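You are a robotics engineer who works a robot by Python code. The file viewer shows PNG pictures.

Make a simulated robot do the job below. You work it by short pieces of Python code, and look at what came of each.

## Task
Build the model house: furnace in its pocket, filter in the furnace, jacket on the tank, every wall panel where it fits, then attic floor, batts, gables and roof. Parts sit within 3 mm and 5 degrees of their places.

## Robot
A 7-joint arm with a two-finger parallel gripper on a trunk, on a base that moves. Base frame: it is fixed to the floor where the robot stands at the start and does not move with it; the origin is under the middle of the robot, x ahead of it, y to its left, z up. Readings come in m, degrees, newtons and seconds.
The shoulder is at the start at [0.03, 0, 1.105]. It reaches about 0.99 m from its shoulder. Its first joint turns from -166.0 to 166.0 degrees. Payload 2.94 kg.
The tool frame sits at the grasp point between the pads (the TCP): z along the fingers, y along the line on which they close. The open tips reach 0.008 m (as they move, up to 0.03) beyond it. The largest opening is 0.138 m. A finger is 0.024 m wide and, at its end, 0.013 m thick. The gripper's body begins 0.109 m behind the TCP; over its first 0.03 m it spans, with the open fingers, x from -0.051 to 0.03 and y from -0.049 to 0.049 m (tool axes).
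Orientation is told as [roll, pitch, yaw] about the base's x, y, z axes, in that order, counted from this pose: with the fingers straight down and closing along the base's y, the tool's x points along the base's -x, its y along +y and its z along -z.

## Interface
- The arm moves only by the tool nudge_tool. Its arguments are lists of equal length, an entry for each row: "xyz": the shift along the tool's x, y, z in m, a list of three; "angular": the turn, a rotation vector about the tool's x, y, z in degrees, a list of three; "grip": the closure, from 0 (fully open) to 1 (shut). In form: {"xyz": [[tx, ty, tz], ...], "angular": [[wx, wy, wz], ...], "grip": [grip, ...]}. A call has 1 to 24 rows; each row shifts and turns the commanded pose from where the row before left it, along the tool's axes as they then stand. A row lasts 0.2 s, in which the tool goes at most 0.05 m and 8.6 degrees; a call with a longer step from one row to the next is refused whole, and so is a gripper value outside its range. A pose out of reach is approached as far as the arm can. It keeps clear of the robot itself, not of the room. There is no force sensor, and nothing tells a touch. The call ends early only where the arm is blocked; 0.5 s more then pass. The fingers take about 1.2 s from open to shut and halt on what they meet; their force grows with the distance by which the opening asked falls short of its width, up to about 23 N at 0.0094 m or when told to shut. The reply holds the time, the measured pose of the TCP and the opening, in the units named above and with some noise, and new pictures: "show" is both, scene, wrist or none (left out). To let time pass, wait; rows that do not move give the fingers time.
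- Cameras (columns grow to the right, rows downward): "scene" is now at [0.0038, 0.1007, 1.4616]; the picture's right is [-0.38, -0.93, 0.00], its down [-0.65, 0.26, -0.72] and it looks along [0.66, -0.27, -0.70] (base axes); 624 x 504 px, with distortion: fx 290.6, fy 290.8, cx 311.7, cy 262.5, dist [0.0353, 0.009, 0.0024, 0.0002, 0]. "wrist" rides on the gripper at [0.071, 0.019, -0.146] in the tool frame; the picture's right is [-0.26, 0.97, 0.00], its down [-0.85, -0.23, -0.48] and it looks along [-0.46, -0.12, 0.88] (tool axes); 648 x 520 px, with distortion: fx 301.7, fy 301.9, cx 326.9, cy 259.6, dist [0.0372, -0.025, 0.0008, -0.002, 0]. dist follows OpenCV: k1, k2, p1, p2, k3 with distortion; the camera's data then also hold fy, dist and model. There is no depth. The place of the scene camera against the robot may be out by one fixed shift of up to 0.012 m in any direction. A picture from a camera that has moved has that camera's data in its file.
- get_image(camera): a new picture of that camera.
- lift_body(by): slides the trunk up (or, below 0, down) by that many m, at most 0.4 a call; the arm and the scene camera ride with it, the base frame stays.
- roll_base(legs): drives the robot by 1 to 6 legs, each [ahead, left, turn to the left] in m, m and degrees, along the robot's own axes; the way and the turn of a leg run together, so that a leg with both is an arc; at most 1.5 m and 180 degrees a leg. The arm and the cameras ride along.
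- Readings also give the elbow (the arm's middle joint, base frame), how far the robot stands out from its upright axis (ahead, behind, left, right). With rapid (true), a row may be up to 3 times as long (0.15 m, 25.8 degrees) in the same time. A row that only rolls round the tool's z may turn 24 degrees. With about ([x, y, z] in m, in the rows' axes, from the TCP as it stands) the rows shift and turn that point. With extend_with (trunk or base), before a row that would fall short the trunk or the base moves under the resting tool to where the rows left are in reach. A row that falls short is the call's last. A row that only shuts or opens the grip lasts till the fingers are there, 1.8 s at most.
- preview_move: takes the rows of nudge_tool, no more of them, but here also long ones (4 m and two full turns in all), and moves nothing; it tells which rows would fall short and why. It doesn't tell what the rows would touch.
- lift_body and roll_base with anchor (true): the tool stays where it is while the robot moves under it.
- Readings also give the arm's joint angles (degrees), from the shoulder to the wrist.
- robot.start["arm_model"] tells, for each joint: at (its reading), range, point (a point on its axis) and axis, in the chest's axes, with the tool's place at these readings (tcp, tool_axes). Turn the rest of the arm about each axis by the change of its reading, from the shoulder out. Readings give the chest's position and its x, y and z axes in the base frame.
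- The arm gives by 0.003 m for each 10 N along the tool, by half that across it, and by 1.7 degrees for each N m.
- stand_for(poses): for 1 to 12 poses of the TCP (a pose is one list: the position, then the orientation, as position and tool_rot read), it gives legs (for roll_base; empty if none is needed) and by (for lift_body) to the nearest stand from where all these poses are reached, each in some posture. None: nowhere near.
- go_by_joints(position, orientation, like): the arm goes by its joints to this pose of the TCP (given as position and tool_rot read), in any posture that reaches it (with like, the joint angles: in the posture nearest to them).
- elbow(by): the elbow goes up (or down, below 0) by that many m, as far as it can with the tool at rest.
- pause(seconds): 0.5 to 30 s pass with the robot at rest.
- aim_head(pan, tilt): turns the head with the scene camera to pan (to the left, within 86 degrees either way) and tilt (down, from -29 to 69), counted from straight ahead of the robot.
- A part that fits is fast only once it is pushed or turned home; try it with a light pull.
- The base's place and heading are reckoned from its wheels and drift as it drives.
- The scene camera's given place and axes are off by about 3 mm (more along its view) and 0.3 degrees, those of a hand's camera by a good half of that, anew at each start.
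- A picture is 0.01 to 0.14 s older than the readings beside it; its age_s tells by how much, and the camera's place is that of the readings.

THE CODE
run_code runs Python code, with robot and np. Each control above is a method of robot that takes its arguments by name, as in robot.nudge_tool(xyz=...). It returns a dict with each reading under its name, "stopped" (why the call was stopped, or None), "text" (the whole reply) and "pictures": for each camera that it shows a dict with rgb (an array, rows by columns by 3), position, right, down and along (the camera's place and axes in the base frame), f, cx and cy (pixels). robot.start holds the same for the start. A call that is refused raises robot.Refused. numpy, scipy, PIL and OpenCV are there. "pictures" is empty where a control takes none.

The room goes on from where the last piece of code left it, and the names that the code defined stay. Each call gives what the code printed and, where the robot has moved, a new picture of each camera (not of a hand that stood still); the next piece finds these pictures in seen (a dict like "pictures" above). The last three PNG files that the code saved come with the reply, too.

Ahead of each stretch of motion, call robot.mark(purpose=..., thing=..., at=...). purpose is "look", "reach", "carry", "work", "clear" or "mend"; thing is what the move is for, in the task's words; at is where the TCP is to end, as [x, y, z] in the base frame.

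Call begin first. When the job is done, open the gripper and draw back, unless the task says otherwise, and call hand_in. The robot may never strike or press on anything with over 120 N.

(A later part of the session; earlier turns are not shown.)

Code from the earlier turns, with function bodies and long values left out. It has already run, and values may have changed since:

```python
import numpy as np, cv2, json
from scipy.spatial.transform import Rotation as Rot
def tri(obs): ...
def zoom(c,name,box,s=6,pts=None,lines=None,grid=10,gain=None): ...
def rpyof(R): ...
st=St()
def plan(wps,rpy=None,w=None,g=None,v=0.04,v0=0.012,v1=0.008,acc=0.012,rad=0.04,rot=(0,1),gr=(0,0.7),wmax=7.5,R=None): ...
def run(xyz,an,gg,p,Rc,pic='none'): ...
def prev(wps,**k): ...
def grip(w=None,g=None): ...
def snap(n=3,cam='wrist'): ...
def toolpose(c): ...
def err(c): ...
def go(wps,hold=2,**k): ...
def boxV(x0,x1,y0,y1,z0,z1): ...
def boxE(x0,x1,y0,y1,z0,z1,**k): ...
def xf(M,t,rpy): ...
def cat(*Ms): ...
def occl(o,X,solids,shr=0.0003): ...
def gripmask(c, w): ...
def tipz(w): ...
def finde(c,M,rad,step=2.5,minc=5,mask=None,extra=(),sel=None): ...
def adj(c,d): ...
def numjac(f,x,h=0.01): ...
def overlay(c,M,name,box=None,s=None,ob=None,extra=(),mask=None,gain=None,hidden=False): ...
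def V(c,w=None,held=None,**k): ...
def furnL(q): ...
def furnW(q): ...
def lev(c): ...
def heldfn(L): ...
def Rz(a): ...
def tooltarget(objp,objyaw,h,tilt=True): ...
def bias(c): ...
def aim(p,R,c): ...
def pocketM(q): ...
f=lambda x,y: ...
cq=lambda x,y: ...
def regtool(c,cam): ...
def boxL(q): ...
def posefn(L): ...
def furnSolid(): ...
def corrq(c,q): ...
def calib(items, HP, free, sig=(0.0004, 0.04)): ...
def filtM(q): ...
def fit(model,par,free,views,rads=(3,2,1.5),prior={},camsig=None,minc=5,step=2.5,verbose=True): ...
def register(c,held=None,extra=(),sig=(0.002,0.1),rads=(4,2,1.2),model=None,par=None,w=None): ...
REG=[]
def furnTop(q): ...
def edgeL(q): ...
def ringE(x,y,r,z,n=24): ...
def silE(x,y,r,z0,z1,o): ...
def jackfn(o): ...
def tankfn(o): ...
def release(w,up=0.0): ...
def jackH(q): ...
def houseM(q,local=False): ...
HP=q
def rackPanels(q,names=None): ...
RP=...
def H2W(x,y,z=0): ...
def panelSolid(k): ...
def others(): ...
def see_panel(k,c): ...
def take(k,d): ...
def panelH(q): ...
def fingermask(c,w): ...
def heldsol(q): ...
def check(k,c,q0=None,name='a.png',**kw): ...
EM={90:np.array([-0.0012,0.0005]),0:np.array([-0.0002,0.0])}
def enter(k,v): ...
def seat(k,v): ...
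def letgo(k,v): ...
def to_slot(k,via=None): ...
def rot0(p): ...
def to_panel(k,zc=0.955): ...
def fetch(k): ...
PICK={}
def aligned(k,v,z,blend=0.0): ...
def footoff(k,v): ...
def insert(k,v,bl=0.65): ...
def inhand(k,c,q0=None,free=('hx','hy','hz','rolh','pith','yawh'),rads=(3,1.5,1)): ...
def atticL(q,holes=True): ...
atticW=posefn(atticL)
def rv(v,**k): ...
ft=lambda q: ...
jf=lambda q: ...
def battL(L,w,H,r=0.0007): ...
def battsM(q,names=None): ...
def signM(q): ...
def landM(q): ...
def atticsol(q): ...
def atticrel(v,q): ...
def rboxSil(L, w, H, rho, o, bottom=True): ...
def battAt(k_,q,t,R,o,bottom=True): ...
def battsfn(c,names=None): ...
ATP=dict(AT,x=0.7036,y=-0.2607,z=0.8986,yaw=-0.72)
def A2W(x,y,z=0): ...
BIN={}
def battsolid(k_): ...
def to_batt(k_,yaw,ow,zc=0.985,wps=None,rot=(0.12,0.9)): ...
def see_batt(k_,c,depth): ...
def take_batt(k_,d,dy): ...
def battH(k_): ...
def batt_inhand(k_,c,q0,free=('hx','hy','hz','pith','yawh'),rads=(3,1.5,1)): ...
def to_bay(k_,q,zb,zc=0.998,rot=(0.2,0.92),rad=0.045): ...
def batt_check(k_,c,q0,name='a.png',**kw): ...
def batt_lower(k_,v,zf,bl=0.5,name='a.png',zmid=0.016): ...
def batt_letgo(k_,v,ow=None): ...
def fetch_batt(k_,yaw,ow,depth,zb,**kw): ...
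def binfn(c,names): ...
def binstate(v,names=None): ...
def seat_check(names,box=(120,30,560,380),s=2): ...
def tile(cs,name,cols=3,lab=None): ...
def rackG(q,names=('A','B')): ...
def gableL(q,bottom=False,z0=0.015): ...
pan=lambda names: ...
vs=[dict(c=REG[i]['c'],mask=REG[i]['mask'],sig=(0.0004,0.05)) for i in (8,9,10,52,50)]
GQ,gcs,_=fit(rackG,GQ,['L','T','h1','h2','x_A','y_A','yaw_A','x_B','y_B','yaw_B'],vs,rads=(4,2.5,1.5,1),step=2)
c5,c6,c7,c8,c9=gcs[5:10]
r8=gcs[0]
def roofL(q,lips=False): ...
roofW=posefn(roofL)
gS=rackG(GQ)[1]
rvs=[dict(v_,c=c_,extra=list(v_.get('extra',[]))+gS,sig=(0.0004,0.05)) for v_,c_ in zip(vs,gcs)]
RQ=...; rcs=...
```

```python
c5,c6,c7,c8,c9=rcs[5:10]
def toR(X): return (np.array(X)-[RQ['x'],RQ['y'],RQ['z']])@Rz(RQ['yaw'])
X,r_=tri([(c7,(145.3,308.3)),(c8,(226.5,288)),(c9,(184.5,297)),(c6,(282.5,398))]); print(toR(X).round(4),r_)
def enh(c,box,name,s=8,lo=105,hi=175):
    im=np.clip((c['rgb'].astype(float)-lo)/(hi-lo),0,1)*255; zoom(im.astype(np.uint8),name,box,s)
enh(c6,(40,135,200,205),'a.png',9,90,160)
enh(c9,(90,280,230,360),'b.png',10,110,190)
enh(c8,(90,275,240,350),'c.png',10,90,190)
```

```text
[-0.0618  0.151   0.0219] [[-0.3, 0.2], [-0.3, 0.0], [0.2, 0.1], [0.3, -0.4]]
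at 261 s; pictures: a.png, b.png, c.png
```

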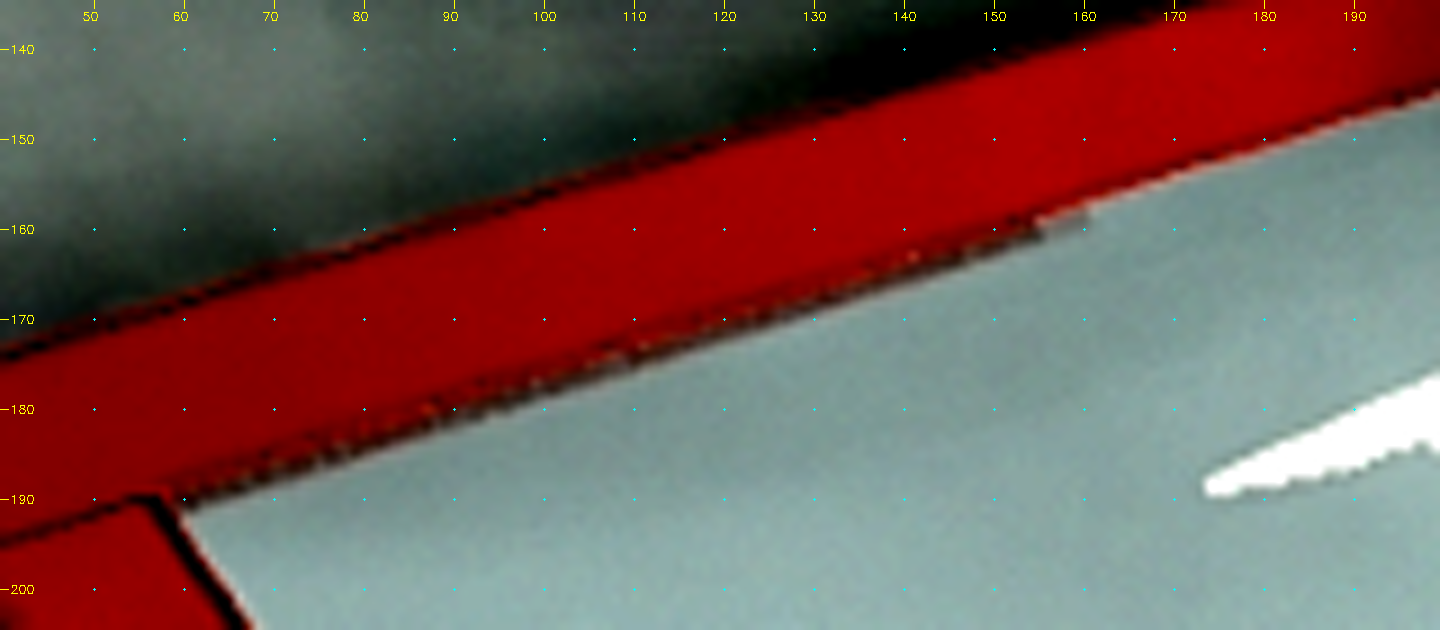

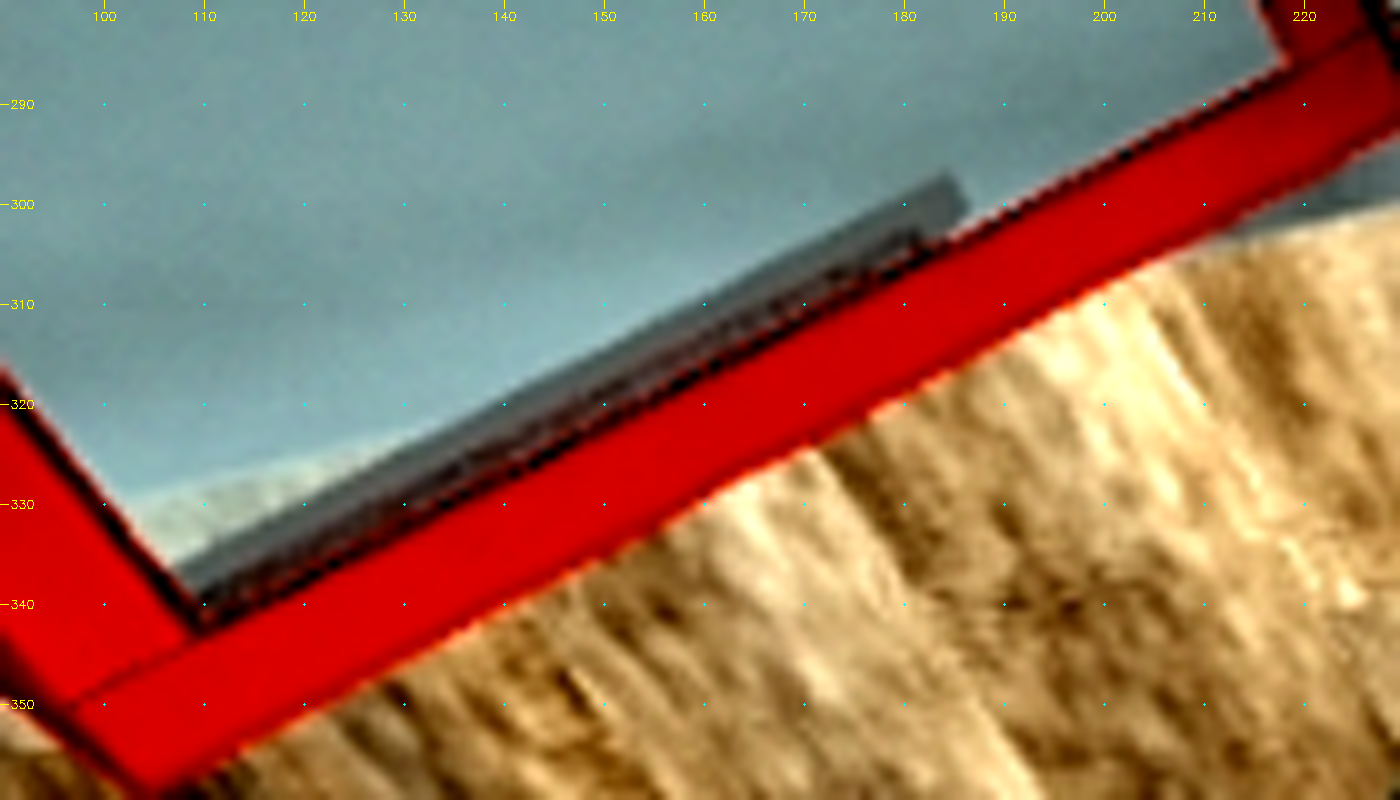

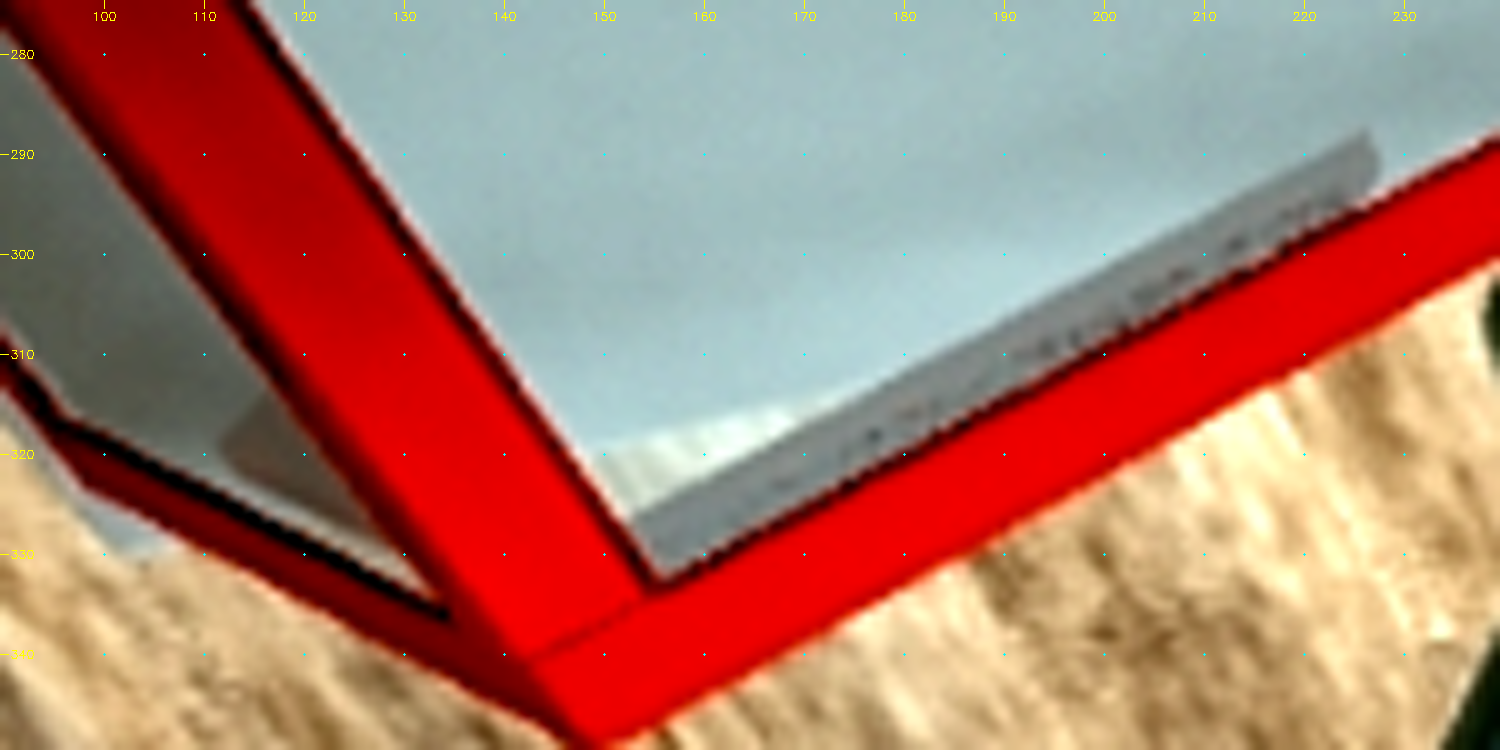

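```python
GQ.update(L=0.150,T=0.0118,h1=0.0308,h2=0.0806)
GRACK=['A','B']; GIN={}; GSLOT=dict(A=-0.1431,B=0.1431); GD=0.025
def to_gable(j,wps,rad,rot):
    x,y=GQ['x_'+j],GQ['y_'+j]; zt=GQ['zb']+GQ['h2']
    robot.mark(purpose="reach",thing="gable",at=[x,y,zt-GD+0.030])
    x-=EM[90][0]; y-=EM[90][1]
    go(wps+[[x,y,wps[-1][2]],[x,y,zt+0.040]],rpy=[0,0,GQ['yaw_'+j]],w=0.030,rad=rad,rot=rot,gr=(0.2,0.8),v=0.046,v0=0.01,v1=0.005,wmax=8.4)
    c=snap(3); err(c); return c
def see_gable(j,c):
    v=V(c,extra=houseM(HP)[1]+atticW(ATP)[1])
    f=lambda q: rackG(q,[j])
    q,_,ob=fit(f,GQ,['x_'+j,'y_'+j,'zb','yaw_'+j],[v],rads=(5,2,1.2),step=1.5,prior={'zb':0.0008,'yaw_'+j:0.3})
    pT,RT=toolpose(c); d=np.array([q['x_'+j],q['y_'+j],q['zb']+q['h2']-GD+0.030])-pT
    print('delta mm',(d*1000).round(1),'dyaw %.2f'%(q['yaw_'+j]-rpyof(RT)[2])); overlay(v['c'],f(q),'a.png',(180,20,480,380),3); return d
j='A'
c=to_gable(j,[[st.p[0],st.p[1],0.985]],[0.02,0.04],(0.1,0.88)); d=see_gable(j,c); CGA=c
```

```text
rows 23
t 265.6 pos [0.6886, 0.0234, 0.9259] rot [0.0, 0.1, 89.5] w 0.0299 stop None | cmd [0.6891 0.0224 0.9256] [ 0.    0.   89.46] q [-38.4, 38.7, -9.2, 85.5, 6.8, 56.3, -62.3] chest [0.1848, -0.2723, 1.1057]
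tool [0.6891 0.0244 0.9273] [3.000e-02 9.000e-02 8.972e+01] err mm [-0.   2.   1.7] deg [-0.09  0.03  0.27]
x_A=0.6890(0.1)  y_A=0.0236(0.1)  zb=0.8054(0.4)  yaw_A=89.51(0.06)
 view 0 n 263 mad 0.13
delta mm [ -0.   -0.8 -36.3] dyaw -0.21
at 266 s; pictures: scene, wrist, a.png
```

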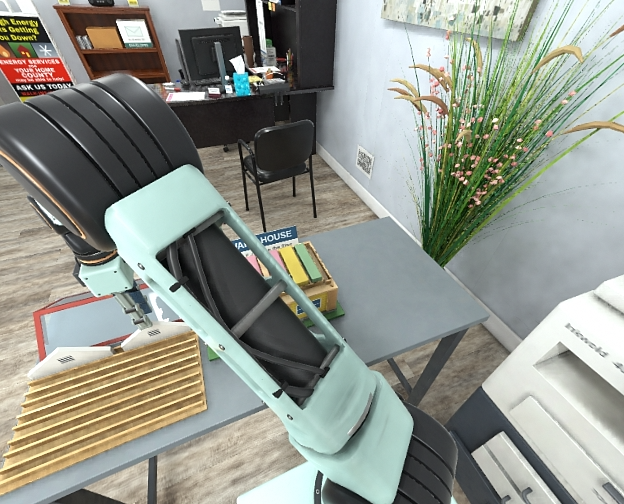

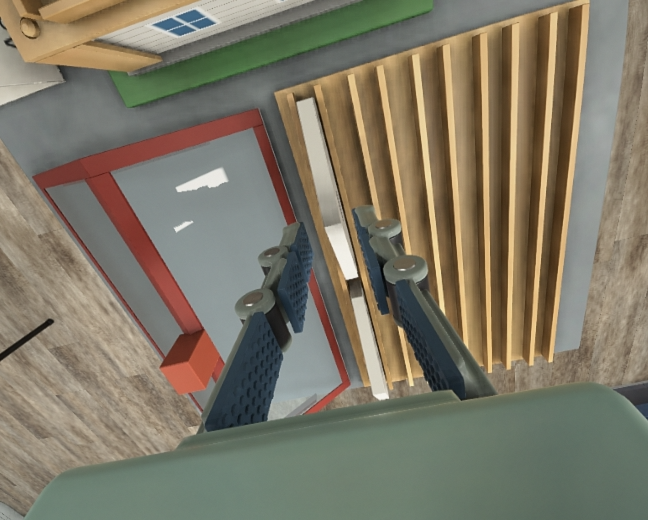

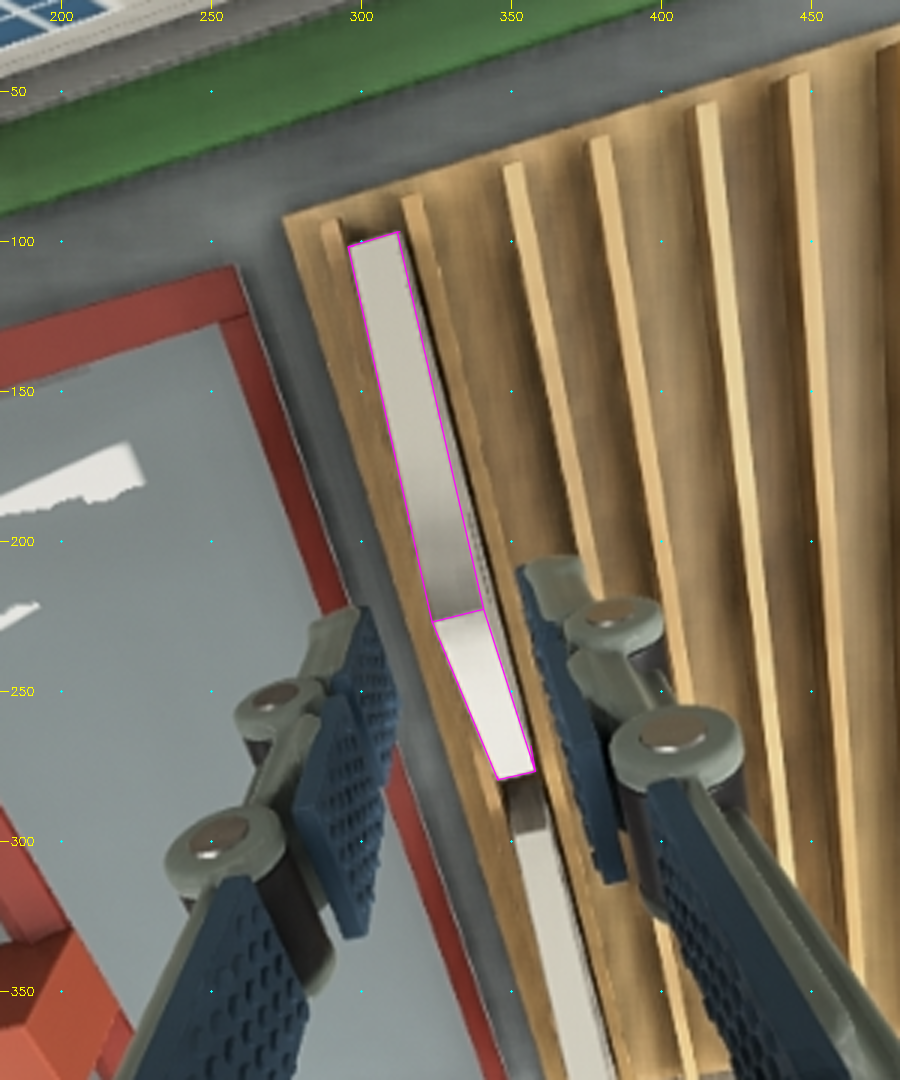

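```python
def gableH(q): return xf(xf(gableL(GQ,bottom=q.get('bot',False)),[0,0,-GQ['h2']],[0,0,0]),[q['hx'],q['hy'],q['hz']],[q['rolh'],q['pith'],q['yawh']])
def gable_inhand(c,q0,free=('hx','hy','hz','pith','yawh'),rads=(3,1.5,1)):
    q,_,_=fit(gableH,q0,list(free),[dict(c=lev(c),mask=fingermask(c,0.0122))],rads=rads,step=1.5,minc=4,prior=dict(hx=0.002,hy=0.0005,hz=0.001,rolh=0.3,pith=0.25,yawh=0.4))
    return q
def take_gable(j,d):
    go([st.p+d],v=0.014,v0=0.008,v1=0.004,acc=0.006,hold=2)
    r=grip(g=1.0); assert 0.009<r['width']<0.015, r['width']
    GRACK.remove(j); c=snap(3); err(c)
    q=gable_inhand(c,dict(hx=0,hy=-0.0003,hz=GD-0.030,rolh=0,pith=0.1,yawh=0))
    overlay(lev(c),gableH(q),'a.png',(220,40,440,360),4); return c,q
d[2]+=0.0005
cg,q=take_gable(j,d)
```

```text
rows 6
t 266.9 pos [0.6893, 0.0236, 0.8909] rot [0.0, 0.1, 89.5] w 0.0299 stop None | cmd [0.689  0.0215 0.8898] [ 0.    0.   89.46] q [-37.9, 41.6, -8.5, 86.9, 7.0, 52.0, -62.4] chest [0.1848, -0.2723, 1.1057]
t 267.7 pos [0.6893, 0.0236, 0.8908] rot [0.0, 0.1, 89.5] w 0.0119 stop None | cmd [0.689  0.0215 0.8898] [ 0.    0.   89.46] q [-37.9, 41.6, -8.5, 86.9, 7.0, 52.0, -62.4] chest [0.1849, -0.2722, 1.1057]
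tool [0.6879 0.0227 0.891 ] [3.000e-02 1.600e-01 8.966e+01] err mm [-1.1  1.1  1.1] deg [-0.16  0.03  0.2 ]
hx=-0.0002(0.2)  hy=-0.0004(0.1)  hz=-0.0055(0.5)  pith=0.09(0.22)  yawh=-0.30(0.09)
 view 0 n 195 mad 0.11
at 268 s; pictures: scene, wrist, a.png
```

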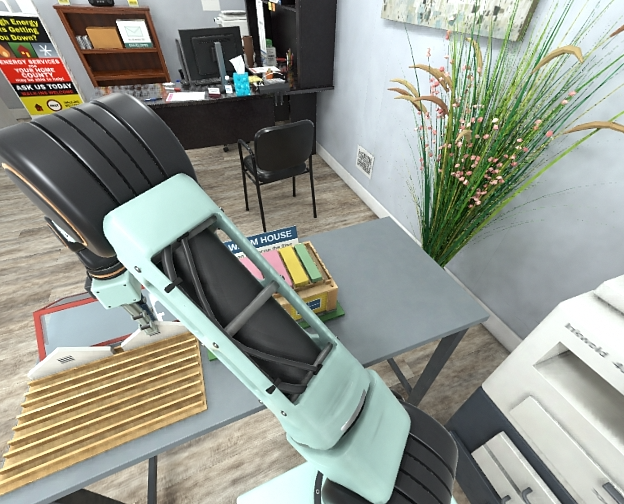

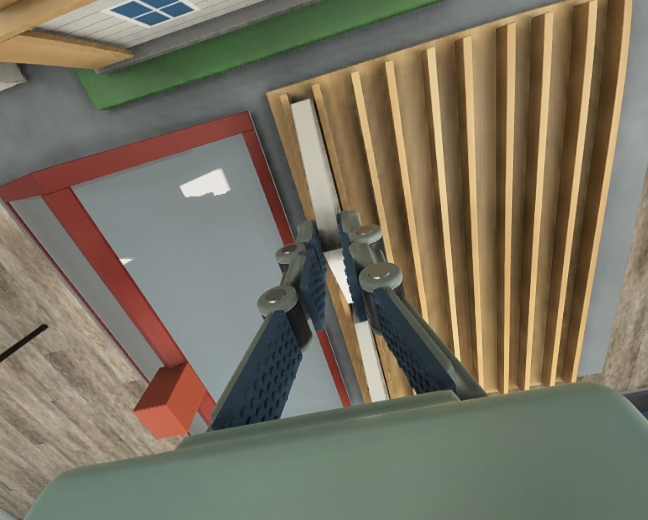

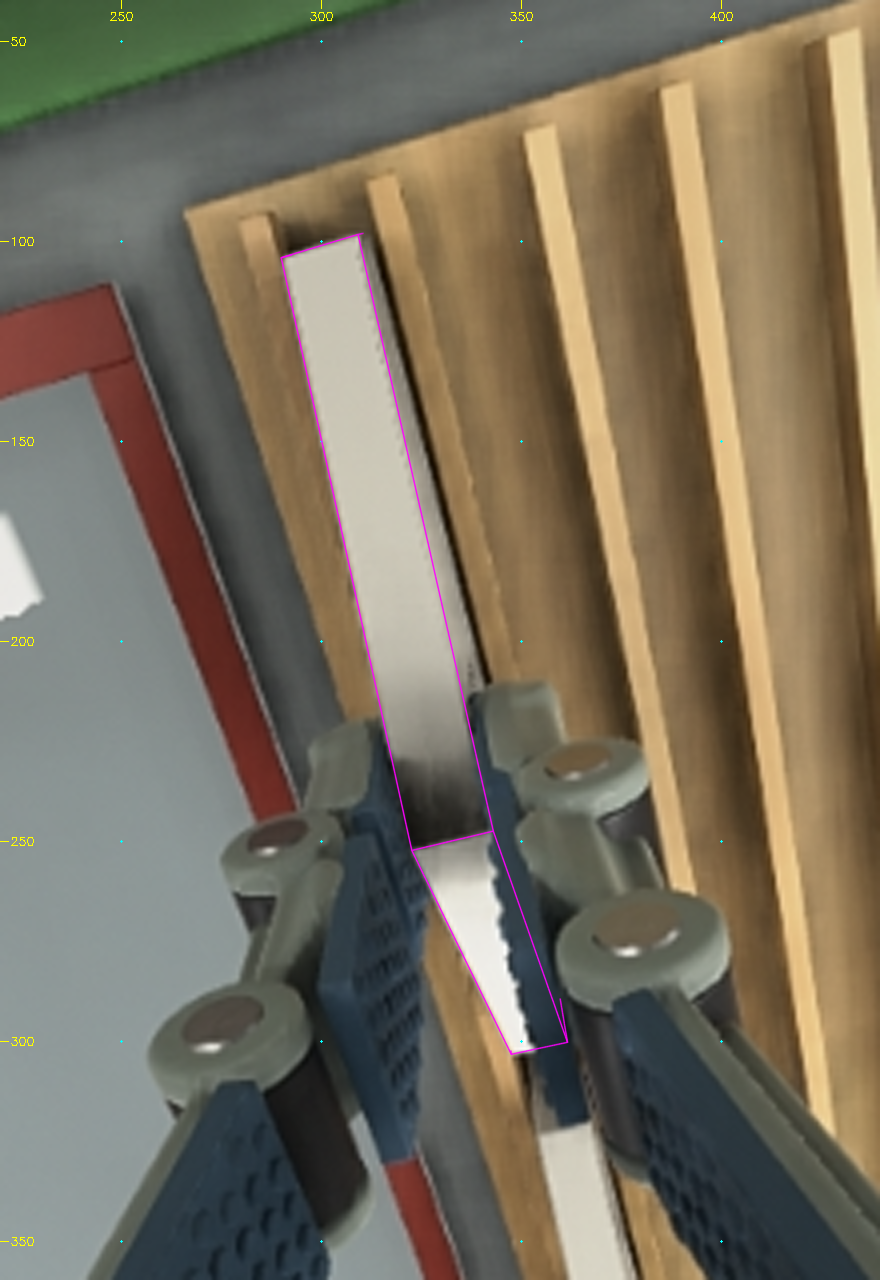

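```python
def allbatts(): return sum([battsolid(j_) for j_ in BIN],[])
def gsolid(j_): return xf(gableL(GQ),A2W(0,GSLOT[j_]),[0,0,ATP['yaw']])[1]
def to_gslot(j,q,wps,rad,rot,zb=0.020):
    tg=A2W(0,GSLOT[j],zb+GQ['h2']); p,R=tooltarget(tg,ATP['yaw'],q,False); p[:2]-=EM[0]; p[2]-=0.001
    robot.mark(purpose="carry",thing="gable",at=[p[0],p[1],p[2]-zb])
    go(wps+[[p[0],p[1],wps[-1][2]],p],R=R,rad=rad+[0.02],v=0.042,v0=0.008,v1=0.004,acc=0.01,rot=rot,wmax=8.3,hold=3)
    return snap(4)
def gable_check(j,c,q0,name='a.png',**kw):
    q=gable_inhand(c,q0,**kw); hs_=[s_ for s_ in gableH(q)[1]]
    ex=allbatts()+sum([gsolid(j_) for j_ in GIN],[])
    v=register(c,held=hs_,extra=ex,model=atticW,par=ATP,sig=(0.002,0.1),rads=(4,2,1.2))
    Rb=v['Rl']@Rot.from_euler('xyz',[q['rolh'],q['pith'],q['yawh']],degrees=True).as_matrix(); top=v['p']+v['Rl']@[q['hx'],q['hy'],q['hz']]
    o=A2W(0,GSLOT[j]); ends=np.array([top+Rb@[s*0.075,0,-GQ['h2']] for s in(-1,1)]); L=(ends-o)@Rz(ATP['yaw']); L[:,0]-=np.sign(L[:,0])*0.075
    v.update(q=q,foot=ends.mean(0),off=ends.mean(0)-o,dyaw=np.degrees((L[1,1]-L[0,1])/0.15),top=top)
    print(' gable foot ends (x,y,z over floor) mm',(L*1000).round(1).tolist(),'dyaw %.2f'%v['dyaw'],'apex',((top-o)@Rz(ATP['yaw'])*1000).round(1))
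    if name: overlay(v['c'],cat(xf(gableH(dict(q,bot=True)),v['p'],v['Rl']),atticW(ATP)),name,(220,40,440,360),4,extra=ex)
    return v
def gable_lower(j,v,zf,bl=0.5,name='a.png',zmid=0.016):
    d=-v['off'].copy(); d[:2]+=bl*(v['e'][:2]-EM[0]); d[2]=zf-v['off'][2]
    R=Rz(-v['dyaw']*0.8)@st.R if abs(v['dyaw'])>0.3 else st.R
    z1=min(max(zmid-v['off'][2],d[2]),-0.0005)
    xyz,an,gg,pe,Re=plan([st.p+[d[0],d[1],z1]],R=R,v=0.004,v0=0.003,v1=0.003,acc=0.001); end=st.p+d
    n=int(np.ceil(abs(d[2]-z1)/0.003))
    if n: xyz+=[(Re.T@(end-pe)/n).tolist()]*n
    else: end=pe
    xyz+=[[0,0,0]]*2; an+=[[0,0,0]]*(n+2); gg+=[gg[-1]]*(n+2)
    run(xyz,an,gg,end,Re); return gable_check(j,snap(3),dict(v['q']),name=name,rads=(2,1.2))
c=to_gslot(j,dict(q,yawh=-0.1),[[st.p[0],st.p[1],1.036]],[0.04],(0.22,0.92)); v=gable_check(j,c,q)
```

```text
rows 27
t 273.5 pos [0.7002, -0.4032, 1.0099] rot [-0.3, -0.3, -0.5] w 0.0119 stop None | cmd [ 0.7014 -0.4043  1.0083] [ 0.    0.   -0.62] q [-11.9, 27.9, -35.6, 94.7, 17.6, 62.7, -28.2] chest [0.1849, -0.2723, 1.1059]
hx=-0.0002(0.2)  hy=-0.0000(0.1)  hz=-0.0056(0.5)  pith=0.10(0.23)  yawh=-0.06(0.11)
 view 0 n 186 mad 0.13
 view 0 n 864 mad 0.16 [0.8 0.1 1.2] [-0.04  0.06 -0.02]
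 tool [ 0.701  -0.4028  1.0099] [-0.3  -0.23 -0.53] vs cmd mm [-0.4  1.5  1.7] [-0.31 -0.23  0.09]
 gable foot ends (x,y,z over floor) mm [[-0.8, 0.3, 20.4], [-0.8, 0.6, 20.7]] dyaw 0.13 apex [ -0.9   0.9 101.2]
at 274 s; pictures: scene, wrist, a.png
```

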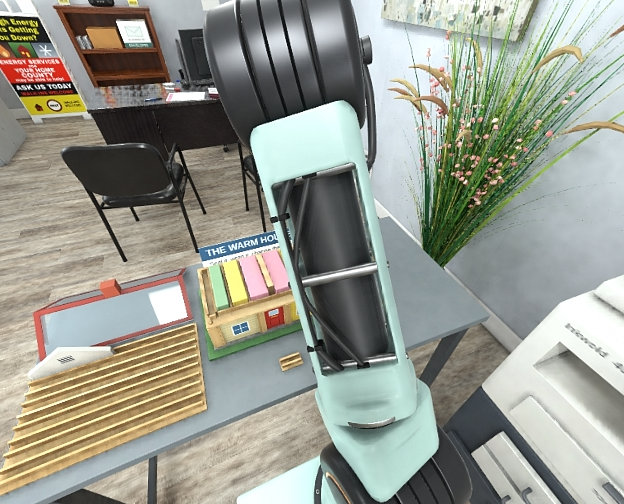

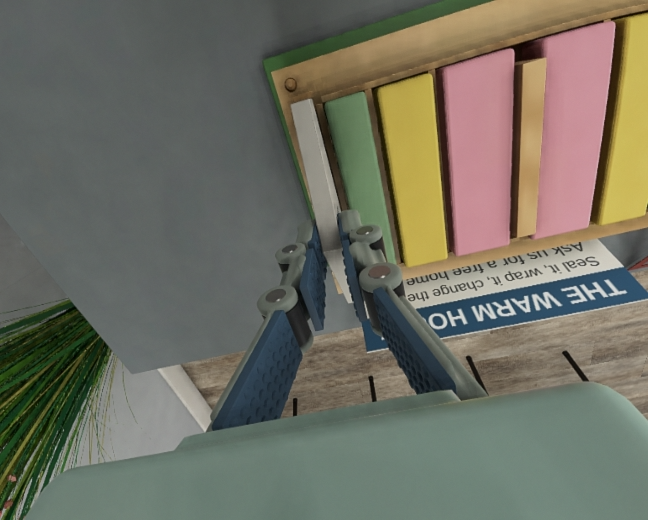

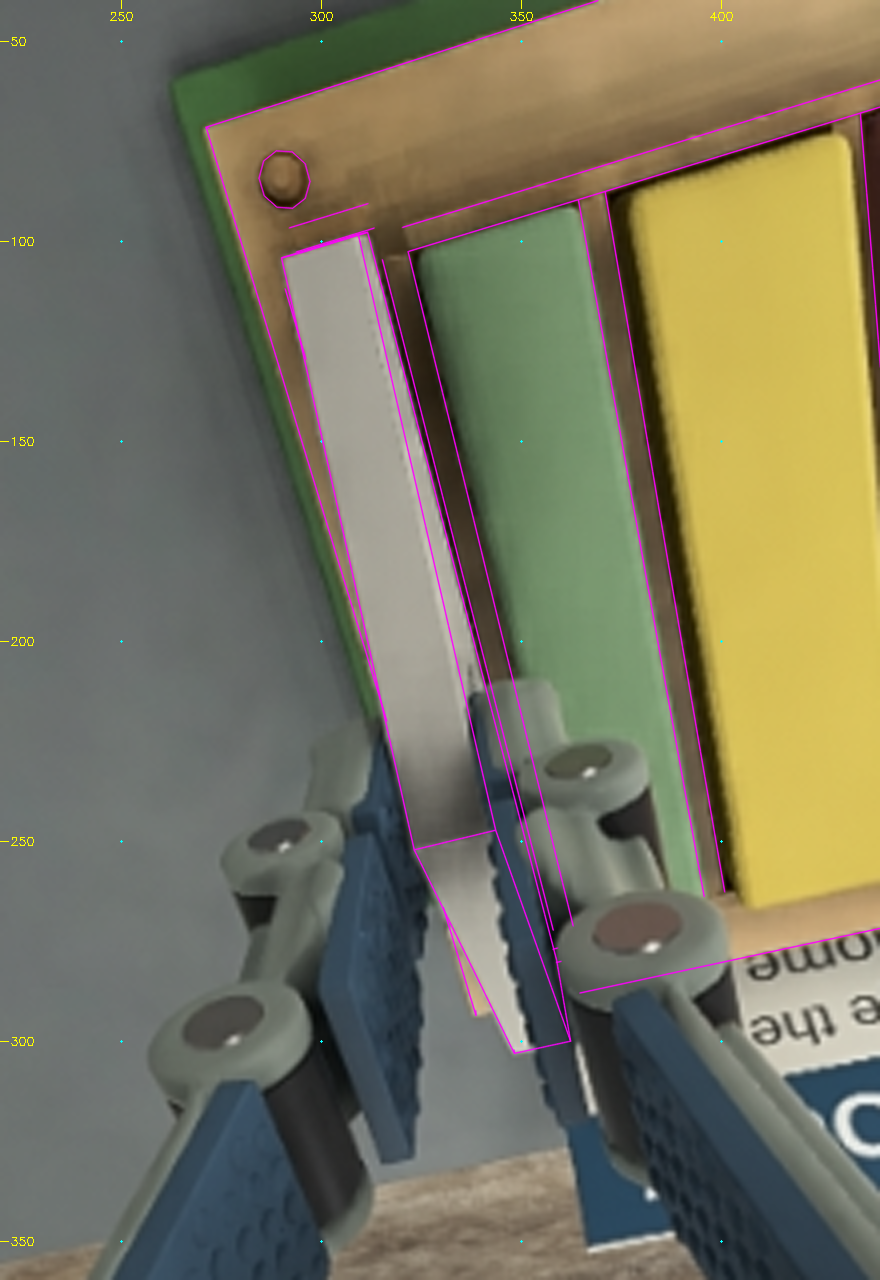

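```python
v2=gable_lower(j,v,0.008,bl=0.5,zmid=0.0155)
```

```text
t 275.0 pos [0.701, -0.4035, 0.9956] rot [-0.3, -0.3, -0.5] w 0.0119 stop None | cmd [ 0.7016 -0.4045  0.9957] [ 0.    0.   -0.62] q [-11.4, 28.8, -35.1, 95.6, 18.3, 61.0, -28.7] chest [0.1849, -0.2723, 1.1059]
hx=-0.0002(0.2)  hy=-0.0001(0.1)  hz=-0.0054(0.5)  pith=0.09(0.22)  yawh=-0.01(0.09)
 view 0 n 191 mad 0.09
 view 0 n 855 mad 0.17 [ 1.7 -0.2  0.6] [ 0.02  0.02 -0.07]
 tool [ 0.7018 -0.403   0.9963] [-0.22 -0.23 -0.52] vs cmd mm [0.1 1.5 0.6] [-0.23 -0.22  0.1 ]
 gable foot ends (x,y,z over floor) mm [[-0.0, 0.2, 6.9], [-0.0, 0.7, 7.2]] dyaw 0.19 apex [-0.2  0.8 87.7]
at 275 s; pictures: scene, wrist, a.png
```

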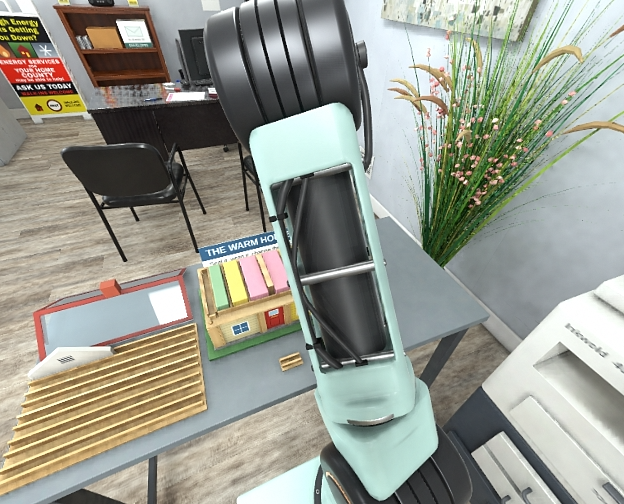

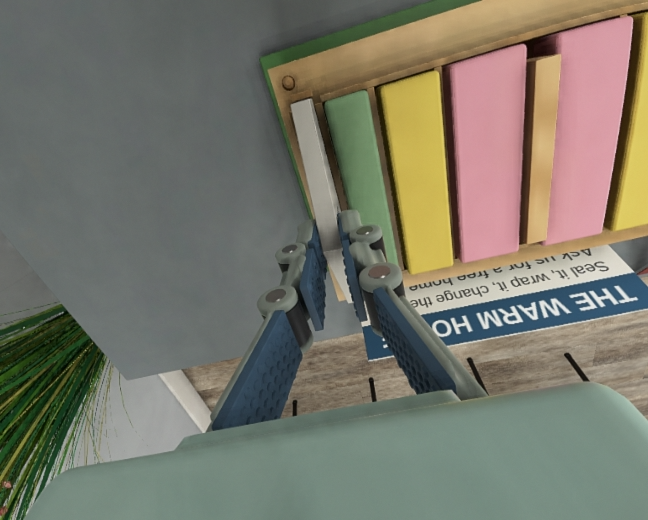

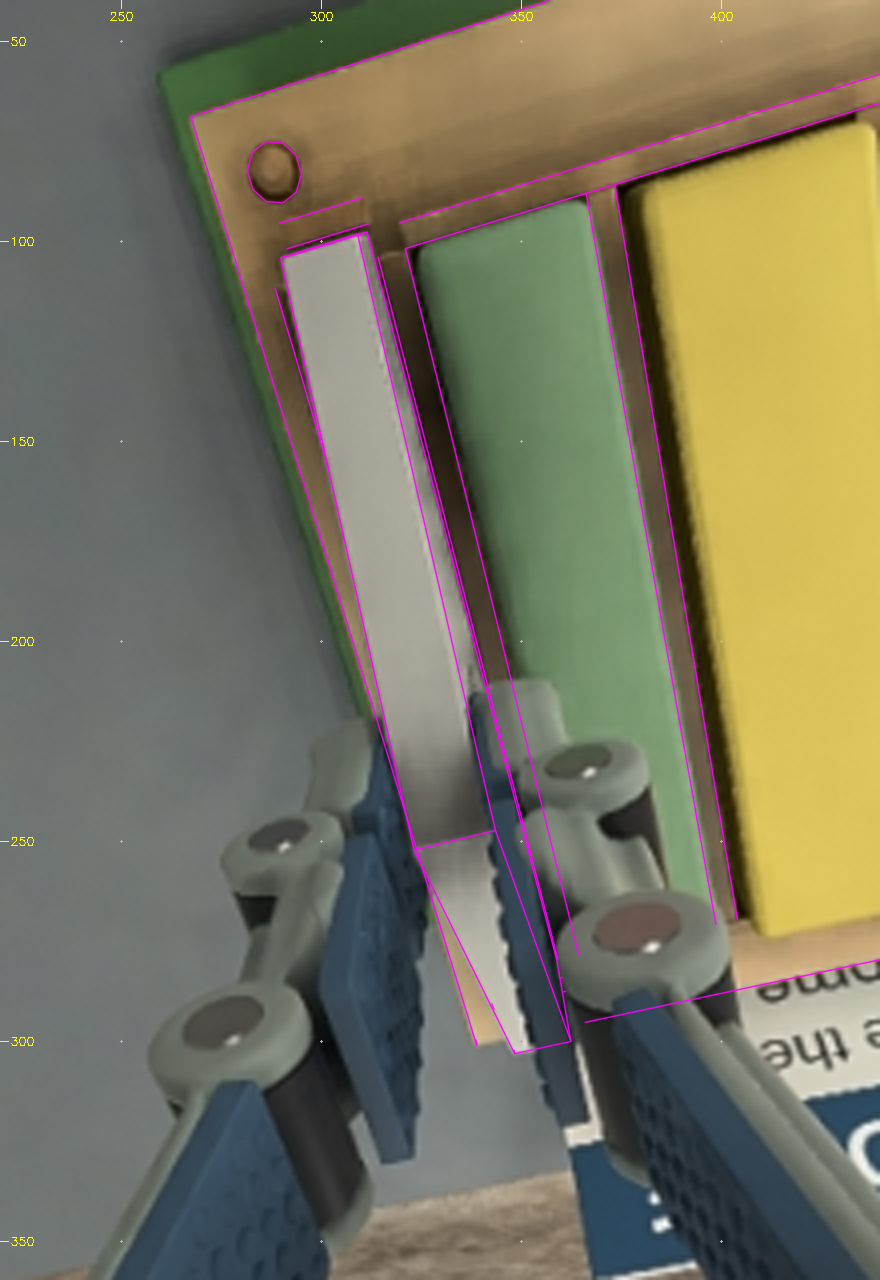

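```python
v3=gable_lower(j,v2,-0.0014,bl=0.2,zmid=0.005)
```

```text
t 276.4 pos [0.7017, -0.4046, 0.9893] rot [-0.2, -0.1, -0.6] w 0.0119 stop None | cmd [ 0.7016 -0.4048  0.9872] [ 0.    0.   -0.62] q [-11.0, 29.6, -34.7, 95.8, 18.7, 60.4, -28.9] chest [0.1849, -0.2722, 1.1059]
hx=-0.0002(0.2)  hy=-0.0001(0.1)  hz=-0.0054(0.5)  pith=0.09(0.22)  yawh=-0.01(0.09)
 view 0 n 191 mad 0.09
 view 0 n 844 mad 0.17 [1.4 0.1 0. ] [ 0.03 -0.02 -0.12]
 tool [ 0.7017 -0.4033  0.9889] [-0.2  -0.04 -0.61] vs cmd mm [0.1 1.5 1.7] [-0.2  -0.04  0.01]
 gable foot ends (x,y,z over floor) mm [[-0.4, -0.1, -0.2], [-0.4, 0.2, -0.3]] dyaw 0.10 apex [-0.3  0.3 80.4]
at 276 s; pictures: scene, wrist, a.png
```

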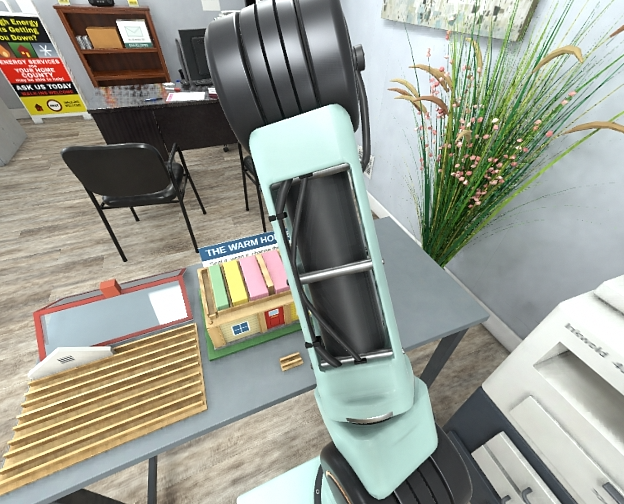

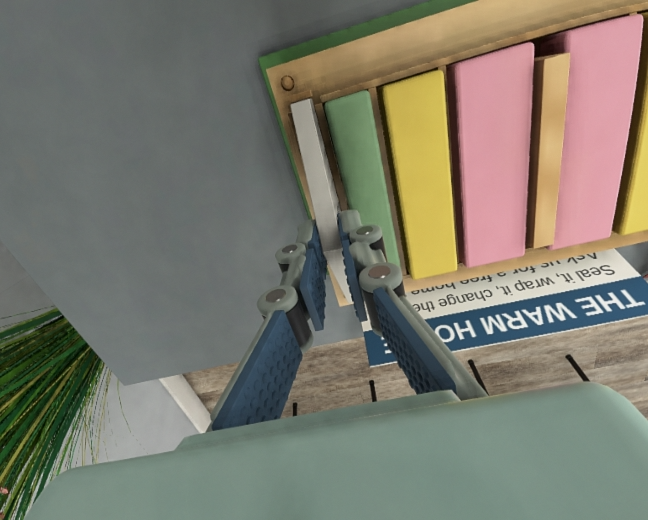

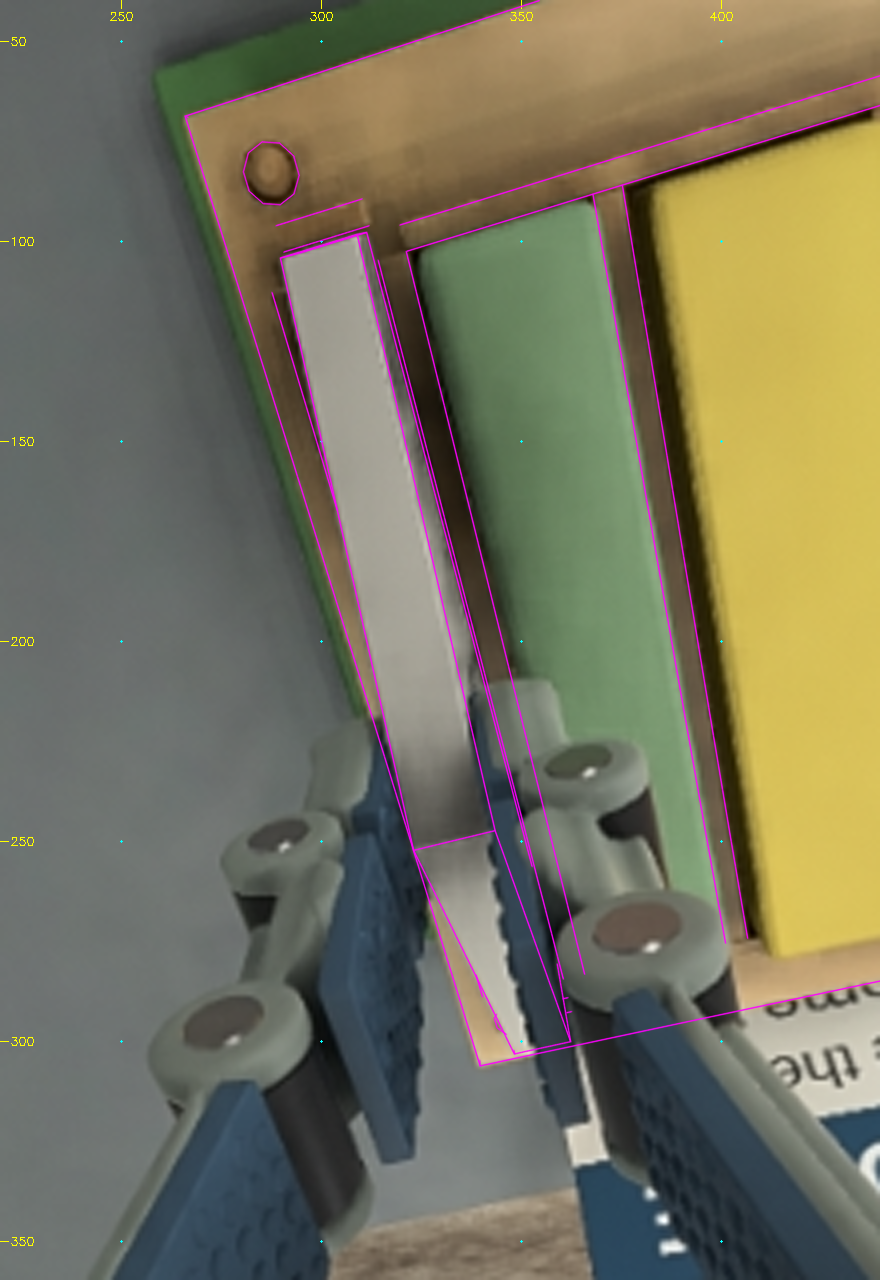

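```python
def gable_letgo(j,v):
    GIN[j]=v; robot.mark(purpose="clear",thing="gable",at=[st.p[0],st.p[1],1.04]); release(0.030)
def placedG(q,names):
    return cat(*[xf(gableL(GQ),A2W(q['x_'+j_],GSLOT[j_]+q['y_'+j_],q['z_'+j_]),[q['rol_'+j_],0,ATP['yaw']+q['yaw_'+j_]]) for j_ in names])
GP={p_+j_:0.0 for p_ in('x_','y_','z_','rol_','yaw_') for j_ in 'AB'}
def gable_state(j):
    c=snap(3); ex=allbatts()+sum([gsolid(j_) for j_ in GIN],[])
    v=register(c,extra=ex,model=atticW,par=ATP,rads=(4,2,1.2))
    f=lambda q: placedG(q,[j])
    q,_,_=fit(f,GP,[p_+j for p_ in('x_','y_','z_','rol_','yaw_')],[dict(c=v['c'],mask=fingermask(c,c['read'][2]))],rads=(3,1.5,1),step=1.5,minc=4,prior={'z_'+j:0.001,'rol_'+j:1.0})
    overlay(v['c'],f(q),'a.png',(220,40,440,360),4); return v,q
gable_letgo(j,v3); v,GP=gable_state(j)
xB,yB=GQ['x_B']+0.0013,GQ['y_B']-0.0007
prev([[st.p[0],st.p[1],1.04],[0.697,-0.12,1.03],[xB,yB,0.965],[xB,yB,0.9256]],rpy=[0,0,GQ['yaw_B']],w=0.030,rad=[0.02,0.1,0.03],rot=(0.1,0.88),v=0.046,v0=0.01,v1=0.005,wmax=8.4)
```

```text
t 277.2 pos [0.7017, -0.4047, 0.9892] rot [-0.2, -0.1, -0.6] w 0.03 stop None | cmd [ 0.7016 -0.4048  0.9872] [ 0.    0.   -0.62] q [-11.0, 29.6, -34.7, 95.8, 18.7, 60.4, -28.9] chest [0.1848, -0.2723, 1.1059]
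 view 0 n 965 mad 0.21 [ 1.2 -0.1 -0.5] [ 0.13 -0.05 -0.12]
 tool [ 0.7016 -0.4033  0.9884] [-0.09 -0.07 -0.62] vs cmd mm [0.1 1.5 1.2] [-0.09 -0.07 -0.  ]
x_A=-0.0005(0.1)  y_A=0.0002(0.2)  z_A=-0.0013(0.4)  rol_A=-0.24(0.16)  yaw_A=0.08(0.06)
 view 0 n 308 mad 0.14
rows 21
every row is in reach
at 277 s; pictures: scene, wrist, a.png
```

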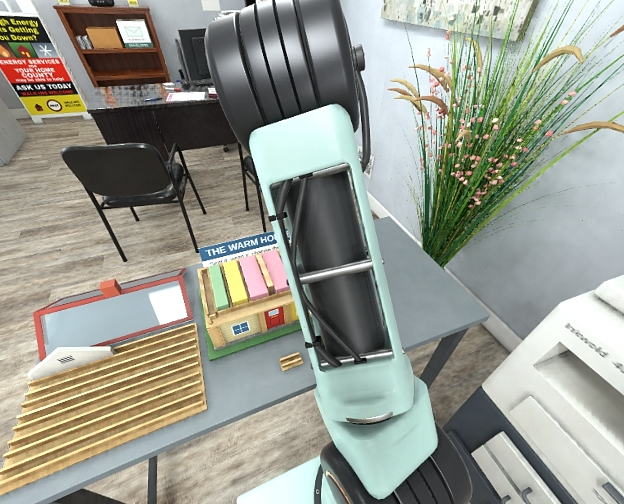

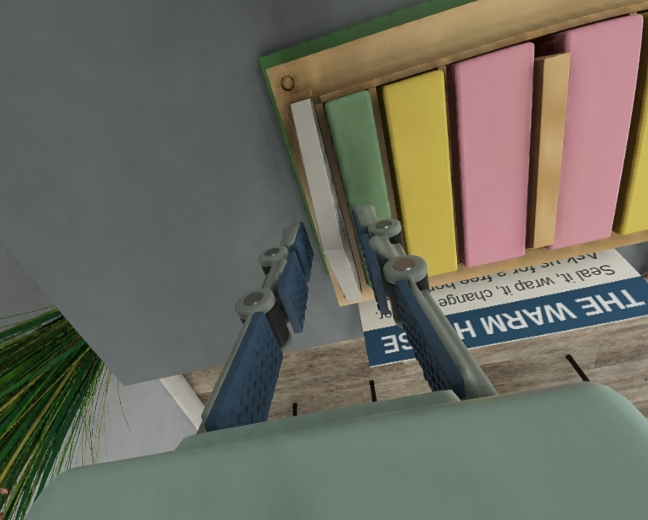

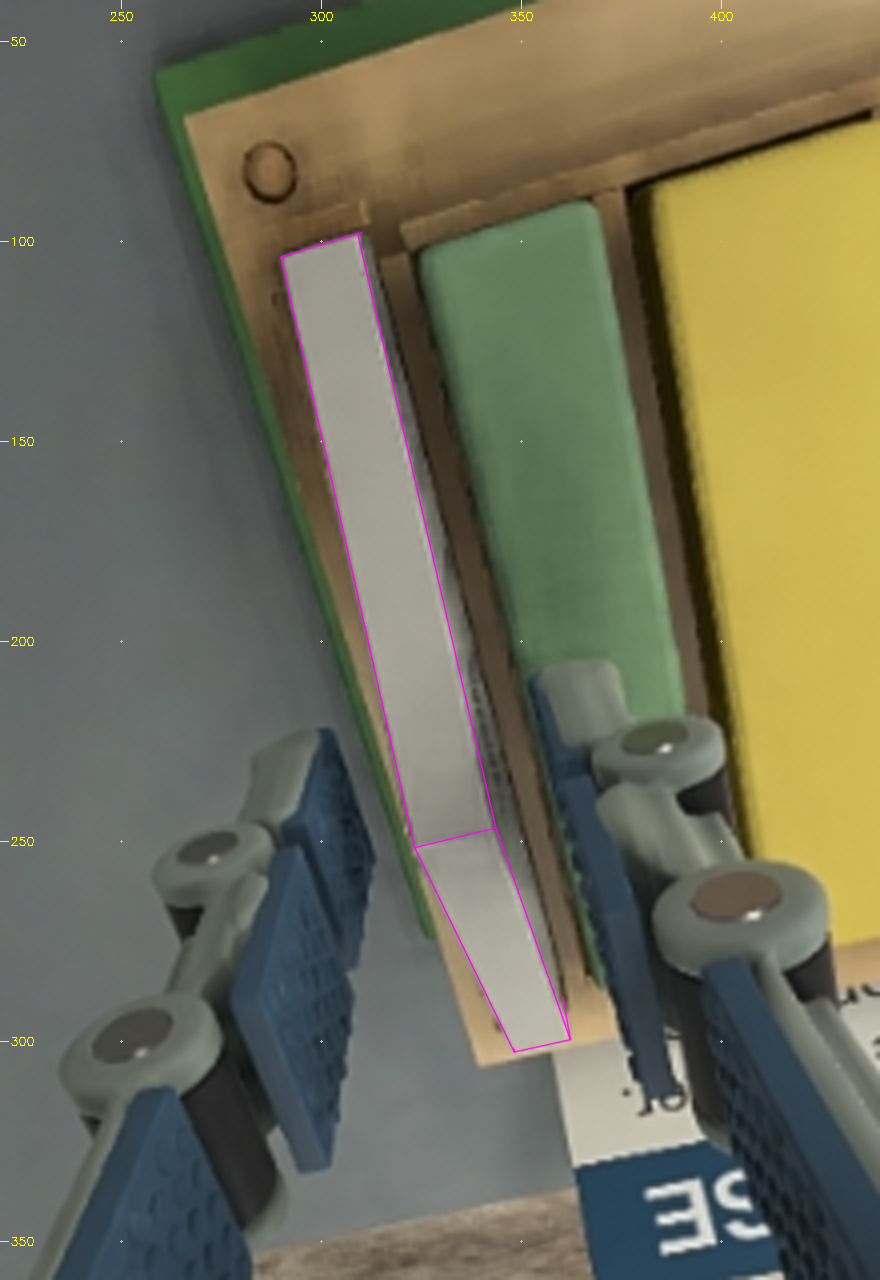

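```python
j='B'
robot.mark(purpose="reach",thing="gable",at=[xB,yB,0.891])
go([[st.p[0],st.p[1],1.046],[0.697,-0.12,1.03],[xB,yB,0.965],[xB,yB,0.9256]],rpy=[0,0,GQ['yaw_B']],w=0.030,rad=[0.02,0.1,0.03],rot=(0.1,0.88),v=0.046,v0=0.01,v1=0.005,acc=0.01,wmax=8.4)
c=snap(3); err(c); d=see_gable(j,c); CGB=c
```

```text
rows 24
t 282.1 pos [0.6936, 0.1946, 0.9259] rot [0.0, 0.0, 89.7] w 0.03 stop None | cmd [0.6909 0.1941 0.9256] [ 0.    0.   89.43] q [-47.0, 57.9, -6.2, 49.1, 5.6, 73.1, -47.5] chest [0.1847, -0.2743, 1.1032]
tool [0.6906 0.1939 0.9261] [ 3.000e-02 -1.400e-01  8.955e+01] err mm [-0.3 -0.2  0.5] deg [0.14 0.03 0.12]
x_B=0.6891(0.1)  y_B=0.1950(0.1)  zb=0.8051(0.4)  yaw_B=89.40(0.07)
 view 0 n 254 mad 0.15
delta mm [ -1.5   1.  -35.4] dyaw -0.15
at 282 s; pictures: scene, wrist, a.png
```

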